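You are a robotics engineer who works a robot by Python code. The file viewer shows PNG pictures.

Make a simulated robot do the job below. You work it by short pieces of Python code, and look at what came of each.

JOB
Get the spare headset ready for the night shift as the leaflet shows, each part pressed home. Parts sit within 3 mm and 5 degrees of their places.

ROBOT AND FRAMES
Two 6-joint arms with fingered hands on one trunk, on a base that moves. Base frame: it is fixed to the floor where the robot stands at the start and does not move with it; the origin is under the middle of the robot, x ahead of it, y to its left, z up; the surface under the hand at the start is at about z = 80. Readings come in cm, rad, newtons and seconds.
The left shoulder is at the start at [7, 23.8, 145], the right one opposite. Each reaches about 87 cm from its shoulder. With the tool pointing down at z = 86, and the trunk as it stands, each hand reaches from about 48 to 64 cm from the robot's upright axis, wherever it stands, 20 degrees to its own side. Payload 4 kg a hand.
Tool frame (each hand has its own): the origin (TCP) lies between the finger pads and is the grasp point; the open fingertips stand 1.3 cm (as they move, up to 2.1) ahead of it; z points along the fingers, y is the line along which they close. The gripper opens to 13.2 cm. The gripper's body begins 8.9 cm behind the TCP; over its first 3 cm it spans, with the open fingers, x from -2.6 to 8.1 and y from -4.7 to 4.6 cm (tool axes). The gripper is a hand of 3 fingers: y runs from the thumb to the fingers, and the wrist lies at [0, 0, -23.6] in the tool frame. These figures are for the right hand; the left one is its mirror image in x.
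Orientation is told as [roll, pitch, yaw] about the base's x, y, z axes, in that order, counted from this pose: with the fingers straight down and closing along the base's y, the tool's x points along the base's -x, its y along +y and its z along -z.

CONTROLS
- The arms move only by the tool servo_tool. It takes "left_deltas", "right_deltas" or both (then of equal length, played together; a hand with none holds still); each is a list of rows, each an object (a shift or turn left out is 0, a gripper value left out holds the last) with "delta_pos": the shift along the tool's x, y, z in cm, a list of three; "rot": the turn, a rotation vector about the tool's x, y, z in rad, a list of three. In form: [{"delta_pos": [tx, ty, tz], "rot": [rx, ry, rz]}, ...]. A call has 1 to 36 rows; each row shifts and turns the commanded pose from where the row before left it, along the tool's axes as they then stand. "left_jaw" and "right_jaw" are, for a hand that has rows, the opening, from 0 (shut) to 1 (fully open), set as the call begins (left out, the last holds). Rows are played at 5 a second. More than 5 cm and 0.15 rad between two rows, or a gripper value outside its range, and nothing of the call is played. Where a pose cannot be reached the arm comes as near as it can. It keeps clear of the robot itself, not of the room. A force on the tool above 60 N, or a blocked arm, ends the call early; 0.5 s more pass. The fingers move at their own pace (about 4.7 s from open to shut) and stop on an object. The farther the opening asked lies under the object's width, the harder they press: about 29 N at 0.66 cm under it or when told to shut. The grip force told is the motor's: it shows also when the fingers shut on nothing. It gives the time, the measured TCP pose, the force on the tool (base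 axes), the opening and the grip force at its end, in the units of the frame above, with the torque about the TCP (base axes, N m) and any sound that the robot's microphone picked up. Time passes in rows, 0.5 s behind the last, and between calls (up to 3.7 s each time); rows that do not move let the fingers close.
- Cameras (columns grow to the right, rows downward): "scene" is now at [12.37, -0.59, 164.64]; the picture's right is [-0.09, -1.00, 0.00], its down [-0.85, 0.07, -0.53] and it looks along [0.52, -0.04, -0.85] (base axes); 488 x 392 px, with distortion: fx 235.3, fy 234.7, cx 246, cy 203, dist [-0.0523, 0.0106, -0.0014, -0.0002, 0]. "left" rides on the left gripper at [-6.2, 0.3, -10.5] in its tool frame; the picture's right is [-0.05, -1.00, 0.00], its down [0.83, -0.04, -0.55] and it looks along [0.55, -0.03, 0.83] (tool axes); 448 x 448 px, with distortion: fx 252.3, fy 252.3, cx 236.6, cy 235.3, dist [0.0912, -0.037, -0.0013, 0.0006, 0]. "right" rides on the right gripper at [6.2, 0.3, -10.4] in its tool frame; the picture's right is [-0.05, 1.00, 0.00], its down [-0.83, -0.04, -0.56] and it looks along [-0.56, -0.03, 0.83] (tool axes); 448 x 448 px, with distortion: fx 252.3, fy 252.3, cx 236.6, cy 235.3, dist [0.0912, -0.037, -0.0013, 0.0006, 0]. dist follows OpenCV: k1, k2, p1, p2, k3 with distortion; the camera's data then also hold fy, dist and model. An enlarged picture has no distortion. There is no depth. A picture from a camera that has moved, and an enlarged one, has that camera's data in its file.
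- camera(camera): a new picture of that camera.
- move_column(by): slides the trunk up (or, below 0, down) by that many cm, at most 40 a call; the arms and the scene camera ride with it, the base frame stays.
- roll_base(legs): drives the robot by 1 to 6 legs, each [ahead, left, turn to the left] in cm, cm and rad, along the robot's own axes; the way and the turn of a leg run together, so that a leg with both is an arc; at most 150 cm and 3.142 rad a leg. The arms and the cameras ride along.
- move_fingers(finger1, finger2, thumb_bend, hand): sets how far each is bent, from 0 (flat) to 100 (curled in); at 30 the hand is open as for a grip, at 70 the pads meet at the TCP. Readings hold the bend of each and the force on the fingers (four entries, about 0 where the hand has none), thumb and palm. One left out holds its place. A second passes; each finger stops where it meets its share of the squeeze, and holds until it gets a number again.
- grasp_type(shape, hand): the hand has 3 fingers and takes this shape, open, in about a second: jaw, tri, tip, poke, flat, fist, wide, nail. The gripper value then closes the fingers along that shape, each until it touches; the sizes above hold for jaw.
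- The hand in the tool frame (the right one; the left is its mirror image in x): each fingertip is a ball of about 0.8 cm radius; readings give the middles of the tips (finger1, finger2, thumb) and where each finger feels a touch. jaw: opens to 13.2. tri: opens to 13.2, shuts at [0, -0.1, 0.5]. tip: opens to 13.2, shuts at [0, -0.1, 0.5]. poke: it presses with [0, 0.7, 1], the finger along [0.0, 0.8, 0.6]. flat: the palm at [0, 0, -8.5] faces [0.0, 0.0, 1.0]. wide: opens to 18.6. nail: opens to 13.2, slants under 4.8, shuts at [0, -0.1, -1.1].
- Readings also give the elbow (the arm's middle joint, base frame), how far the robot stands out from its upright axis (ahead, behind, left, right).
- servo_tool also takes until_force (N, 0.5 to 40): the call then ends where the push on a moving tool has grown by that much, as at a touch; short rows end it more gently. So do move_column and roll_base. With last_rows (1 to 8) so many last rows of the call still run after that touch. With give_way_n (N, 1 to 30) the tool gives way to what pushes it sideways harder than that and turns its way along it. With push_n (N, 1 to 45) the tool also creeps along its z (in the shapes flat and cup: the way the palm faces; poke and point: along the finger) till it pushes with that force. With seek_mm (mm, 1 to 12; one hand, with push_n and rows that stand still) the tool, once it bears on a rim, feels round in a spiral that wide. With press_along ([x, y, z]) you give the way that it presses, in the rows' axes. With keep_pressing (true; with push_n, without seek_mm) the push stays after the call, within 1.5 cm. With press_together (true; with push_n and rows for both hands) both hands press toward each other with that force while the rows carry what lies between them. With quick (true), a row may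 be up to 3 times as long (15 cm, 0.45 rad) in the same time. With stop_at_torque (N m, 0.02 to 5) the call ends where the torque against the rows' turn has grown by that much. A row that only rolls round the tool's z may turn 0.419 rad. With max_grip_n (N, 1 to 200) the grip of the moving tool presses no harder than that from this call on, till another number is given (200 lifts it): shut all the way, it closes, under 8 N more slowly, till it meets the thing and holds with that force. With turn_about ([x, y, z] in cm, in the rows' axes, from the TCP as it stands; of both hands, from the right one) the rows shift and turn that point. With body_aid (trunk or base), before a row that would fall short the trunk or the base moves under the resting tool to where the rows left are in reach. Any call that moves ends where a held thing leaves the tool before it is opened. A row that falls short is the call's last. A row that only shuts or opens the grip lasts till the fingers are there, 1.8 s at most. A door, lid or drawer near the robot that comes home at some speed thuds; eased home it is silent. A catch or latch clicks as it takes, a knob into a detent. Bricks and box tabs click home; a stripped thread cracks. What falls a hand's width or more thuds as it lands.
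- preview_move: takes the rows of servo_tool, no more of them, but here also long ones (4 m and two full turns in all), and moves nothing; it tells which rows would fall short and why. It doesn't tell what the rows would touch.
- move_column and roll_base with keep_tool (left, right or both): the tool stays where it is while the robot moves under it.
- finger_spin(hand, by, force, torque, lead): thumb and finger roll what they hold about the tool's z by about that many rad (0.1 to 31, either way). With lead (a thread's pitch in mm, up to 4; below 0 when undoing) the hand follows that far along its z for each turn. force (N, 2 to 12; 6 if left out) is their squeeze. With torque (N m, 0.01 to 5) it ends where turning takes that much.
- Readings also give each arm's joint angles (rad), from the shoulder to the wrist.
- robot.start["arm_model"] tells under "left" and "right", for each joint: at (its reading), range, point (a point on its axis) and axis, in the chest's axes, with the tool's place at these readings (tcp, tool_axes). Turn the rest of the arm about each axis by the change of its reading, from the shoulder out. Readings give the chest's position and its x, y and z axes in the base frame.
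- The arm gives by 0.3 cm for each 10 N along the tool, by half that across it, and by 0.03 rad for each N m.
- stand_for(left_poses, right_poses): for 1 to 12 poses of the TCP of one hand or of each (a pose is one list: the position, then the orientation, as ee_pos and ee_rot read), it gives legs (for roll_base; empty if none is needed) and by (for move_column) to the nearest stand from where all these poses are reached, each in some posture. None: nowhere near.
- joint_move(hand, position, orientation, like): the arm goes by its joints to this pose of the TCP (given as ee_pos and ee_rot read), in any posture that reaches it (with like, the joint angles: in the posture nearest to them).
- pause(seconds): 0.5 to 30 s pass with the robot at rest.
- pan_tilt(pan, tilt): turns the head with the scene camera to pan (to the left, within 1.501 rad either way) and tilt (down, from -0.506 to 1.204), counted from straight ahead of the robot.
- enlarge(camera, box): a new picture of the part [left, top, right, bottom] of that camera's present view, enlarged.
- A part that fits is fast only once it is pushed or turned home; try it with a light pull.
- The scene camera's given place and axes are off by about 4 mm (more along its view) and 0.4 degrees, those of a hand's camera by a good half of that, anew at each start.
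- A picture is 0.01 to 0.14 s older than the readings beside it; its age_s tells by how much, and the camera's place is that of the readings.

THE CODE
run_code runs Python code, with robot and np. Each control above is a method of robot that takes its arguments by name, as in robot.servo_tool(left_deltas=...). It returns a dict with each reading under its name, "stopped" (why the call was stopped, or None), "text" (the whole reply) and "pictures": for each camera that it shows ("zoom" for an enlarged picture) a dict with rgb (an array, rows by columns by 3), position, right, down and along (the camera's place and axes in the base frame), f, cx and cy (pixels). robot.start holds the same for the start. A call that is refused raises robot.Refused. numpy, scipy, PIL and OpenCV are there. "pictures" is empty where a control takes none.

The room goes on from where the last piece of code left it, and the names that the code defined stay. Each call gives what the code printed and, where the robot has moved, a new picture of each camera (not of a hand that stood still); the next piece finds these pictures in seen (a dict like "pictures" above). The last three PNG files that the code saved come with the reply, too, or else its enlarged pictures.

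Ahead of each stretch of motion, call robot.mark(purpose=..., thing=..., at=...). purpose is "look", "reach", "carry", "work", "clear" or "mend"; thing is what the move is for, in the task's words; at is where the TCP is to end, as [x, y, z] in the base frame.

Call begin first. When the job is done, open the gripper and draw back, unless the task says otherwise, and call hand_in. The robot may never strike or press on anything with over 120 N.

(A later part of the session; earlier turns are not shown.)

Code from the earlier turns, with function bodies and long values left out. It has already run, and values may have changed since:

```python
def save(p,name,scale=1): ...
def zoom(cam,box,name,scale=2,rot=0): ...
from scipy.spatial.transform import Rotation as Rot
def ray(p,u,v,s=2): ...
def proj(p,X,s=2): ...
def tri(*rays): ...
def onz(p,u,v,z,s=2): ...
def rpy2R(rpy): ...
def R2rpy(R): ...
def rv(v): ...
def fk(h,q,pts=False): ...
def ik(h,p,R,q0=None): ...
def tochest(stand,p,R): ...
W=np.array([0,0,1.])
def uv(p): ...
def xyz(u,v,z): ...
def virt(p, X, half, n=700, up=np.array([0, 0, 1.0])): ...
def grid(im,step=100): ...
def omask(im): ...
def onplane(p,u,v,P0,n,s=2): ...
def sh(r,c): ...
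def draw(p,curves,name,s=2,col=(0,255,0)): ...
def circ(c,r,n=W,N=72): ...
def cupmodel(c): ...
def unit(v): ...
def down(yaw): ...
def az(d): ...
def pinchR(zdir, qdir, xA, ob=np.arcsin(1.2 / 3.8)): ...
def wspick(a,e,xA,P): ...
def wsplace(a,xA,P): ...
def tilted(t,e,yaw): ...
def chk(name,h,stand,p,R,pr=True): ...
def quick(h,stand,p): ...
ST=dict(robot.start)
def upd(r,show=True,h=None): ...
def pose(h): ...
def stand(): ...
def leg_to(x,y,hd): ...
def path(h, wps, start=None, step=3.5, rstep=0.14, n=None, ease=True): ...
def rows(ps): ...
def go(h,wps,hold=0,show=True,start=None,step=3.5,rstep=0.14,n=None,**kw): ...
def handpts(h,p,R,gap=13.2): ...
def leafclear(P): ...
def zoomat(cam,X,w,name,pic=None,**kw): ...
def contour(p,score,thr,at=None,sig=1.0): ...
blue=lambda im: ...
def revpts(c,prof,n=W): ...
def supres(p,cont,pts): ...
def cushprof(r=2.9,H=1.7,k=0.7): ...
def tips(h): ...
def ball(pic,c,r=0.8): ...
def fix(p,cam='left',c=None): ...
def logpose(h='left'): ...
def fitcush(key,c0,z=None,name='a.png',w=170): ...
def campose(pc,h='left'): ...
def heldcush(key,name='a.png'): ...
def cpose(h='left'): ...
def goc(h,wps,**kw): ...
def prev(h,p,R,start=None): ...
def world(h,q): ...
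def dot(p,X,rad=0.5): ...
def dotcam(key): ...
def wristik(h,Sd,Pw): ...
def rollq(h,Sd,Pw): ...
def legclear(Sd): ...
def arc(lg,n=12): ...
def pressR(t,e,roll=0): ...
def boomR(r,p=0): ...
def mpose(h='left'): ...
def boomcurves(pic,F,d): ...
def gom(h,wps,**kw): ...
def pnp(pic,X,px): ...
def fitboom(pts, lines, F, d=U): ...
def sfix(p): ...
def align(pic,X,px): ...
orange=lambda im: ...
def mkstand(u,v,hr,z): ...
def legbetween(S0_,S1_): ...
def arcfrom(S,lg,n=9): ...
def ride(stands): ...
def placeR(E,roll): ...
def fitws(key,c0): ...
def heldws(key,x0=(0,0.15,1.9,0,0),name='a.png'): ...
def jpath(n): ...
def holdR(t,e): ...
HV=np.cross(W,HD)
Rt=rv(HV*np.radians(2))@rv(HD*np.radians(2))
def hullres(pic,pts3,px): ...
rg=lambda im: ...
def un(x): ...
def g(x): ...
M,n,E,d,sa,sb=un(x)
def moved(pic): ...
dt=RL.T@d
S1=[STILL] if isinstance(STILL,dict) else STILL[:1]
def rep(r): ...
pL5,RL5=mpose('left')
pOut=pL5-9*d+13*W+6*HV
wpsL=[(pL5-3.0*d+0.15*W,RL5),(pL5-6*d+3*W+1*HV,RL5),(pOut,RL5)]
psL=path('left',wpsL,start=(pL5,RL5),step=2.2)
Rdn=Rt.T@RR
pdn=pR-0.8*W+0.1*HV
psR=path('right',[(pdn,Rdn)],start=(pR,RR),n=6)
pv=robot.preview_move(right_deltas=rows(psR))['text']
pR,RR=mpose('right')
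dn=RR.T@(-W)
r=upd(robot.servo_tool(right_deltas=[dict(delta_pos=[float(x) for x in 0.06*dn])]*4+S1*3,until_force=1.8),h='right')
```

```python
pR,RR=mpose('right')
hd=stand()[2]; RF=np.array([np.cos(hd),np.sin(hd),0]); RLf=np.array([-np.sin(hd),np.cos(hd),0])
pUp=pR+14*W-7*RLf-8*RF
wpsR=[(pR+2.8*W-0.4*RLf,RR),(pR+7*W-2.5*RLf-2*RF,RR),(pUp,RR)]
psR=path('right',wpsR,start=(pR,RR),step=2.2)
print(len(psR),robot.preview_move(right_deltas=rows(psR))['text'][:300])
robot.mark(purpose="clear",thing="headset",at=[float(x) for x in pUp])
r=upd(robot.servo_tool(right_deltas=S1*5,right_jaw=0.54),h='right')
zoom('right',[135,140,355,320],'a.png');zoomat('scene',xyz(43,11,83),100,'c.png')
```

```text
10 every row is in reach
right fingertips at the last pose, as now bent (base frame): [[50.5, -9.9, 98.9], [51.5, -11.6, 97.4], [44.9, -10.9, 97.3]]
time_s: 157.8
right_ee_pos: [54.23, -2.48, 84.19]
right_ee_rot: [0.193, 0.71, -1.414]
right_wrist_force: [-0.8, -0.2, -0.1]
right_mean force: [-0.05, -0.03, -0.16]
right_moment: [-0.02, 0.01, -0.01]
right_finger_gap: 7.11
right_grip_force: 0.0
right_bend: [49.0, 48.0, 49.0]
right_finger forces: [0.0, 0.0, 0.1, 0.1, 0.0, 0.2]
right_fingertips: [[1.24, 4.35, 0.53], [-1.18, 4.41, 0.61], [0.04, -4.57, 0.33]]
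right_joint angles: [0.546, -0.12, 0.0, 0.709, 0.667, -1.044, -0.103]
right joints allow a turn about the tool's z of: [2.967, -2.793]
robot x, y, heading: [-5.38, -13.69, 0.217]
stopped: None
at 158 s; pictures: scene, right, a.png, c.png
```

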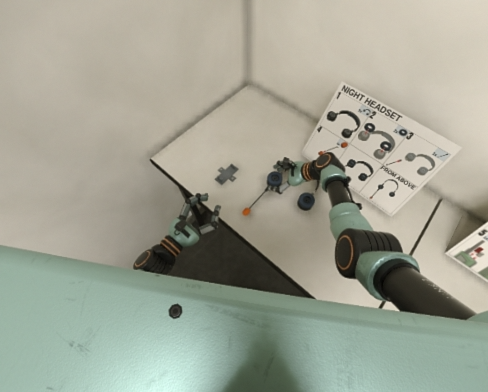

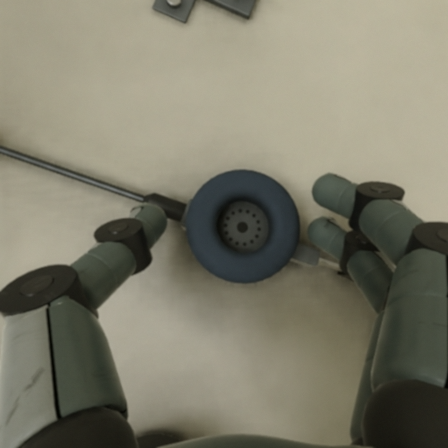

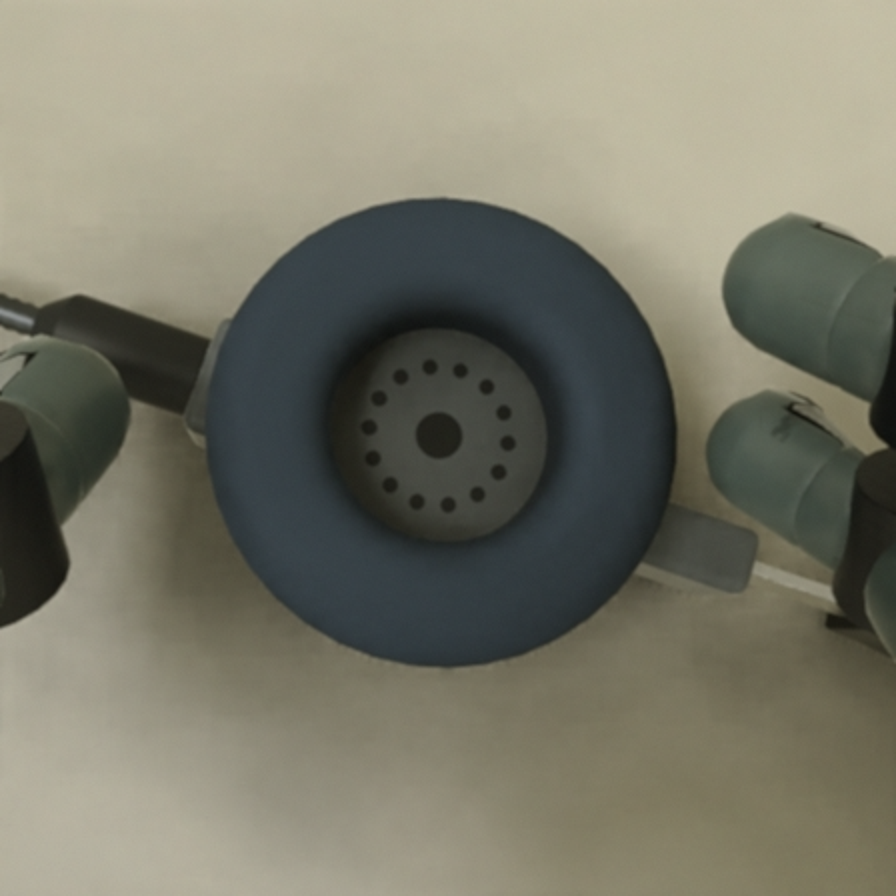

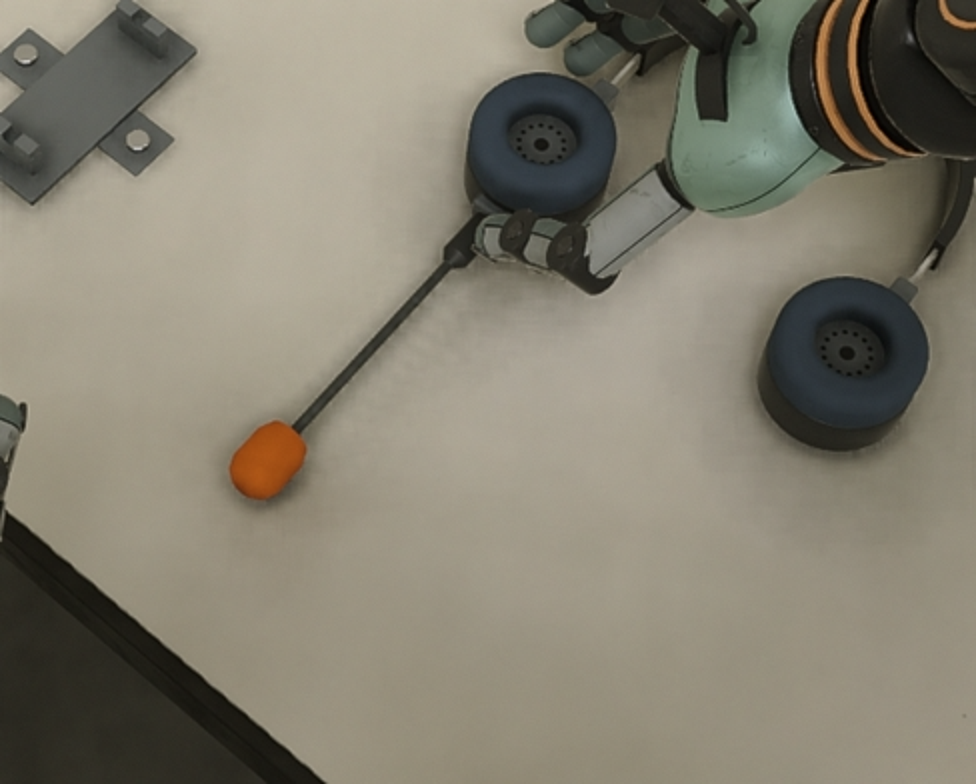

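```python
pR,RR=mpose('right')
pUp=pR+15*W-14*RLf-15*RF
wpsR=[(pR+2.8*W-0.3*RLf,RR),(pR+7*W-2.5*RLf-3*RF,RR),(pUp,RR)]
psR=path('right',wpsR,start=(pR,RR),step=2.6)
pv=robot.preview_move(right_deltas=rows(psR))['text'];print(len(psR),pv[:300])
loc=np.array([[0,8,0],[0,-8,0],[0,8,-6],[0,5,-12],[8,4,-12],[-3,5,-12],[0,5,-23.6],[-5,0,-23.6],[5,0,-23.6]],float)
cl=[leafclear(p+loc@R.T) for p,R in psR]; print(np.round(cl,1))
assert 'every row is in reach' in pv and min(cl)>=min(cl[0]-0.2,5)
robot.mark(purpose="clear",thing="headset",at=[float(x) for x in pUp])
r=upd(robot.servo_tool(right_deltas=rows(psR)),h='right')
zoomat('scene',xyz(47,11,82),110,'a.png'); zoomat('scene',xyz(42,16.3,82),64,'b.png'); zoom('scene',[300,75,470,225],'c.png')
```

```text
12 every row is in reach
right fingertips at the last pose, as now bent (base frame): [[46.8, -18.1, 100.1], [47.2, -19.8, 98.5], [38.2, -19.4, 98.1]]
[11.2 11.8 12.7 14.4 16.  17.3 18.6 19.9 21.  22.  22.7 23. ]
time_s: 160.6
right_ee_pos: [42.45, -19.68, 99.08]
right_ee_rot: [0.193, 0.71, -1.414]
right_wrist_force: [0.0, 0.4, -0.8]
right_moment: [-0.02, -0.05, 0.0]
right_finger_gap: 7.11
right_grip_force: 0.1
right_bend: [49.0, 48.0, 48.0]
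right_finger forces: [0.0, 0.0, 0.0, 0.0, 0.1, 0.1]
right_fingertips: [[1.24, 4.35, 0.53], [-1.18, 4.41, 0.61], [0.04, -4.57, 0.33]]
right_joint angles: [-0.028, 0.311, 0.0, 1.936, 0.97, -1.517, 0.337]
right joints allow a turn about the tool's z of: [2.618, -3.316]
robot x, y, heading: [-5.38, -13.69, 0.217]
stopped: None
at 161 s; pictures: scene, right, a.png, b.png, c.png
```

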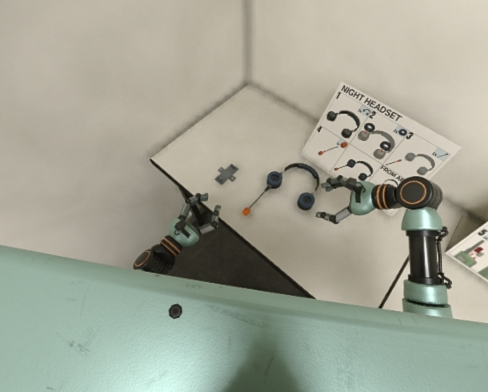

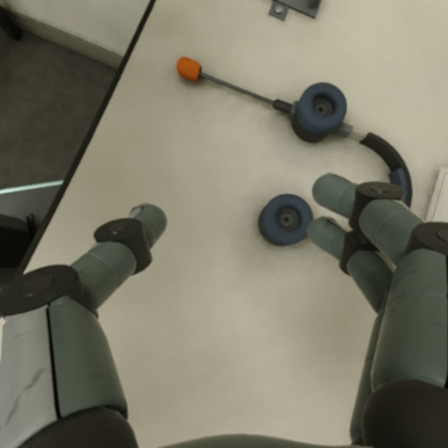

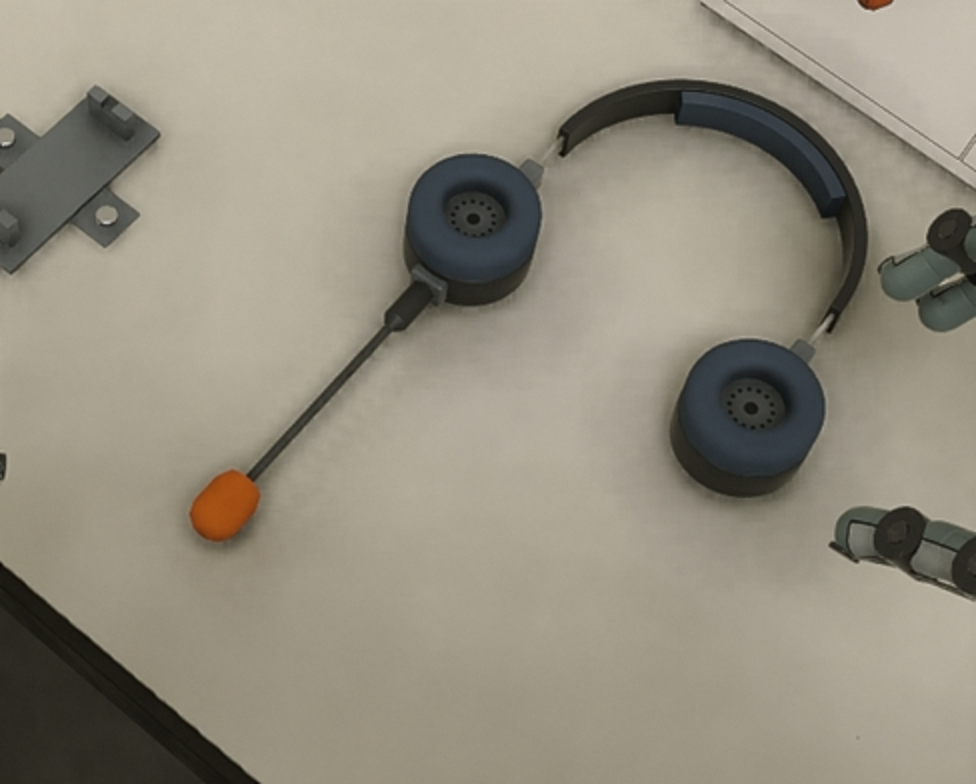

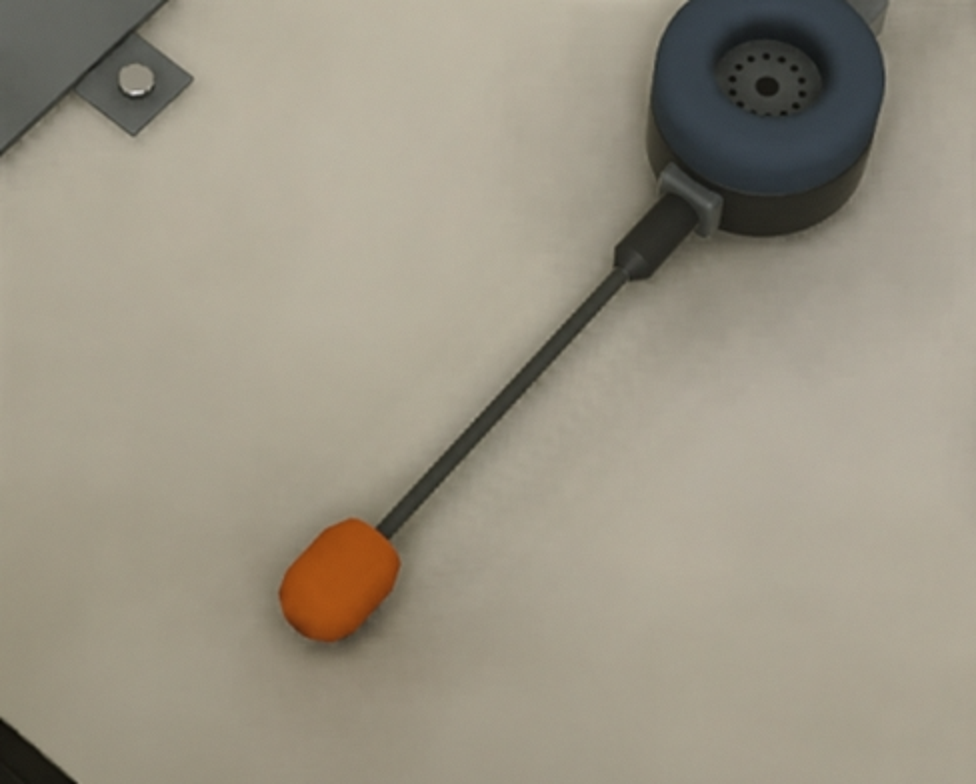

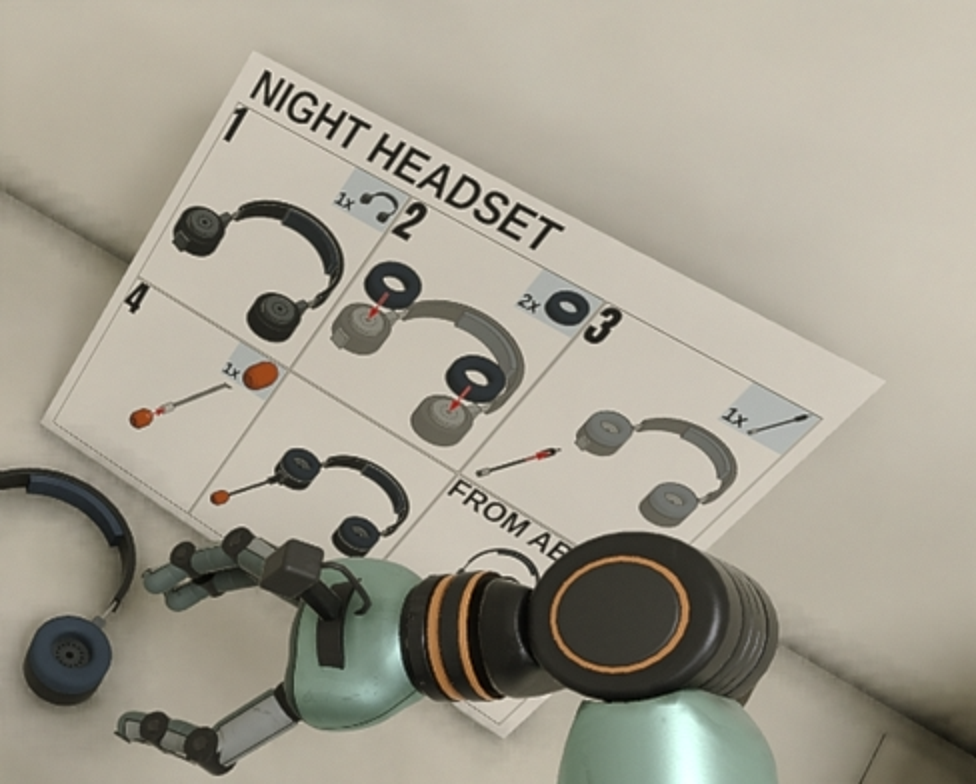

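```python
zoom('right',[168,15,358,205],'a.png'); zoom('left',[355,145,440,230],'b.png'); zoom('left',[330,70,448,188],'c.png')
```

```text
at 161 s; pictures: a.png, b.png, c.png
```

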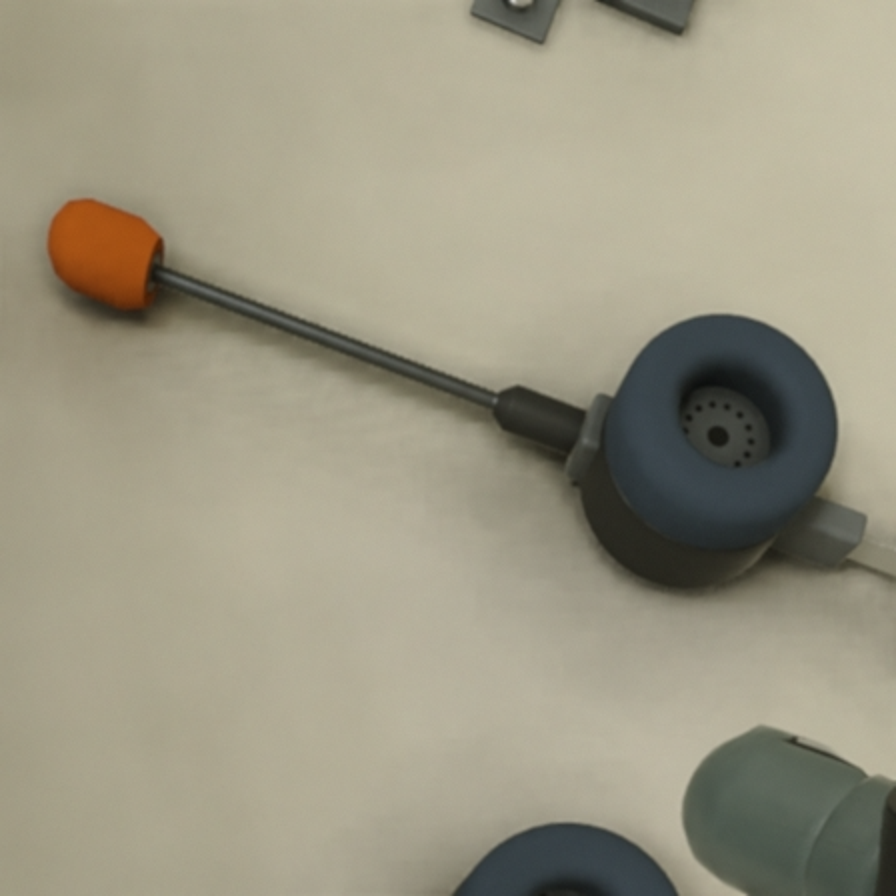

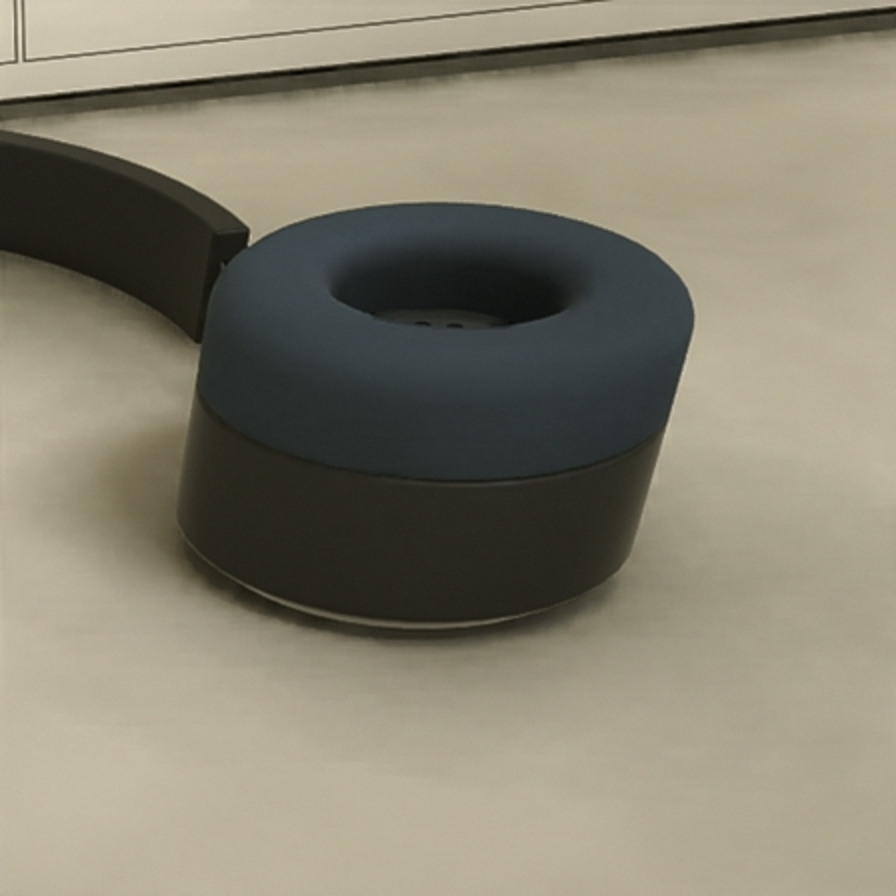

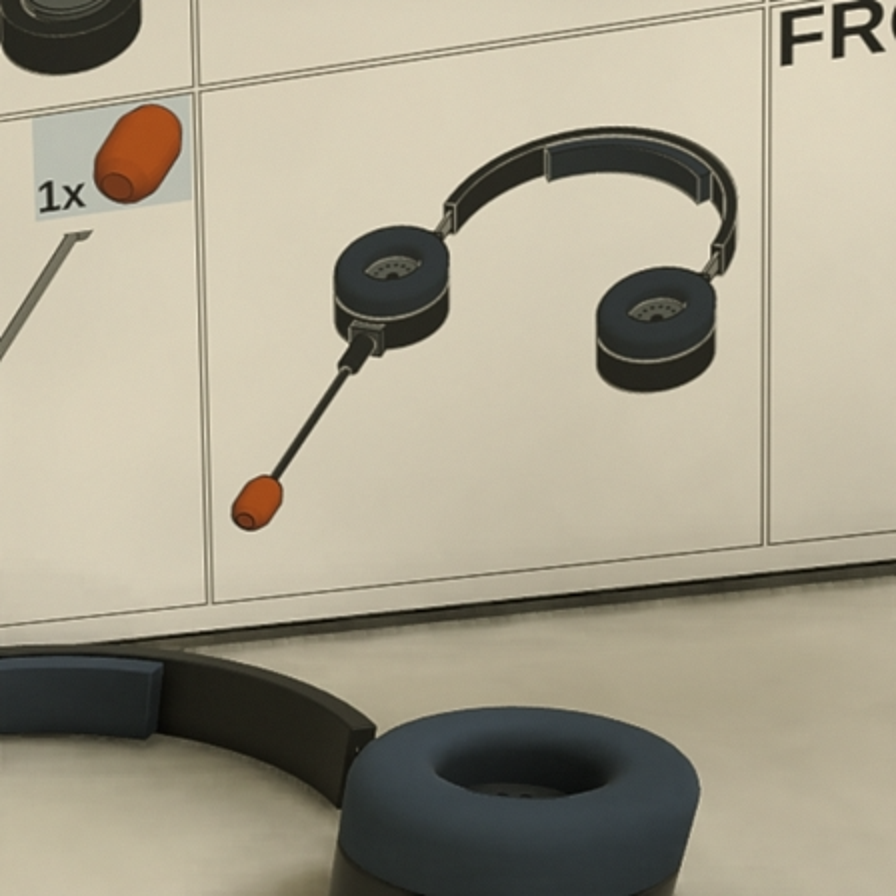

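Request:
hand_in()

```text
Handed in.
```

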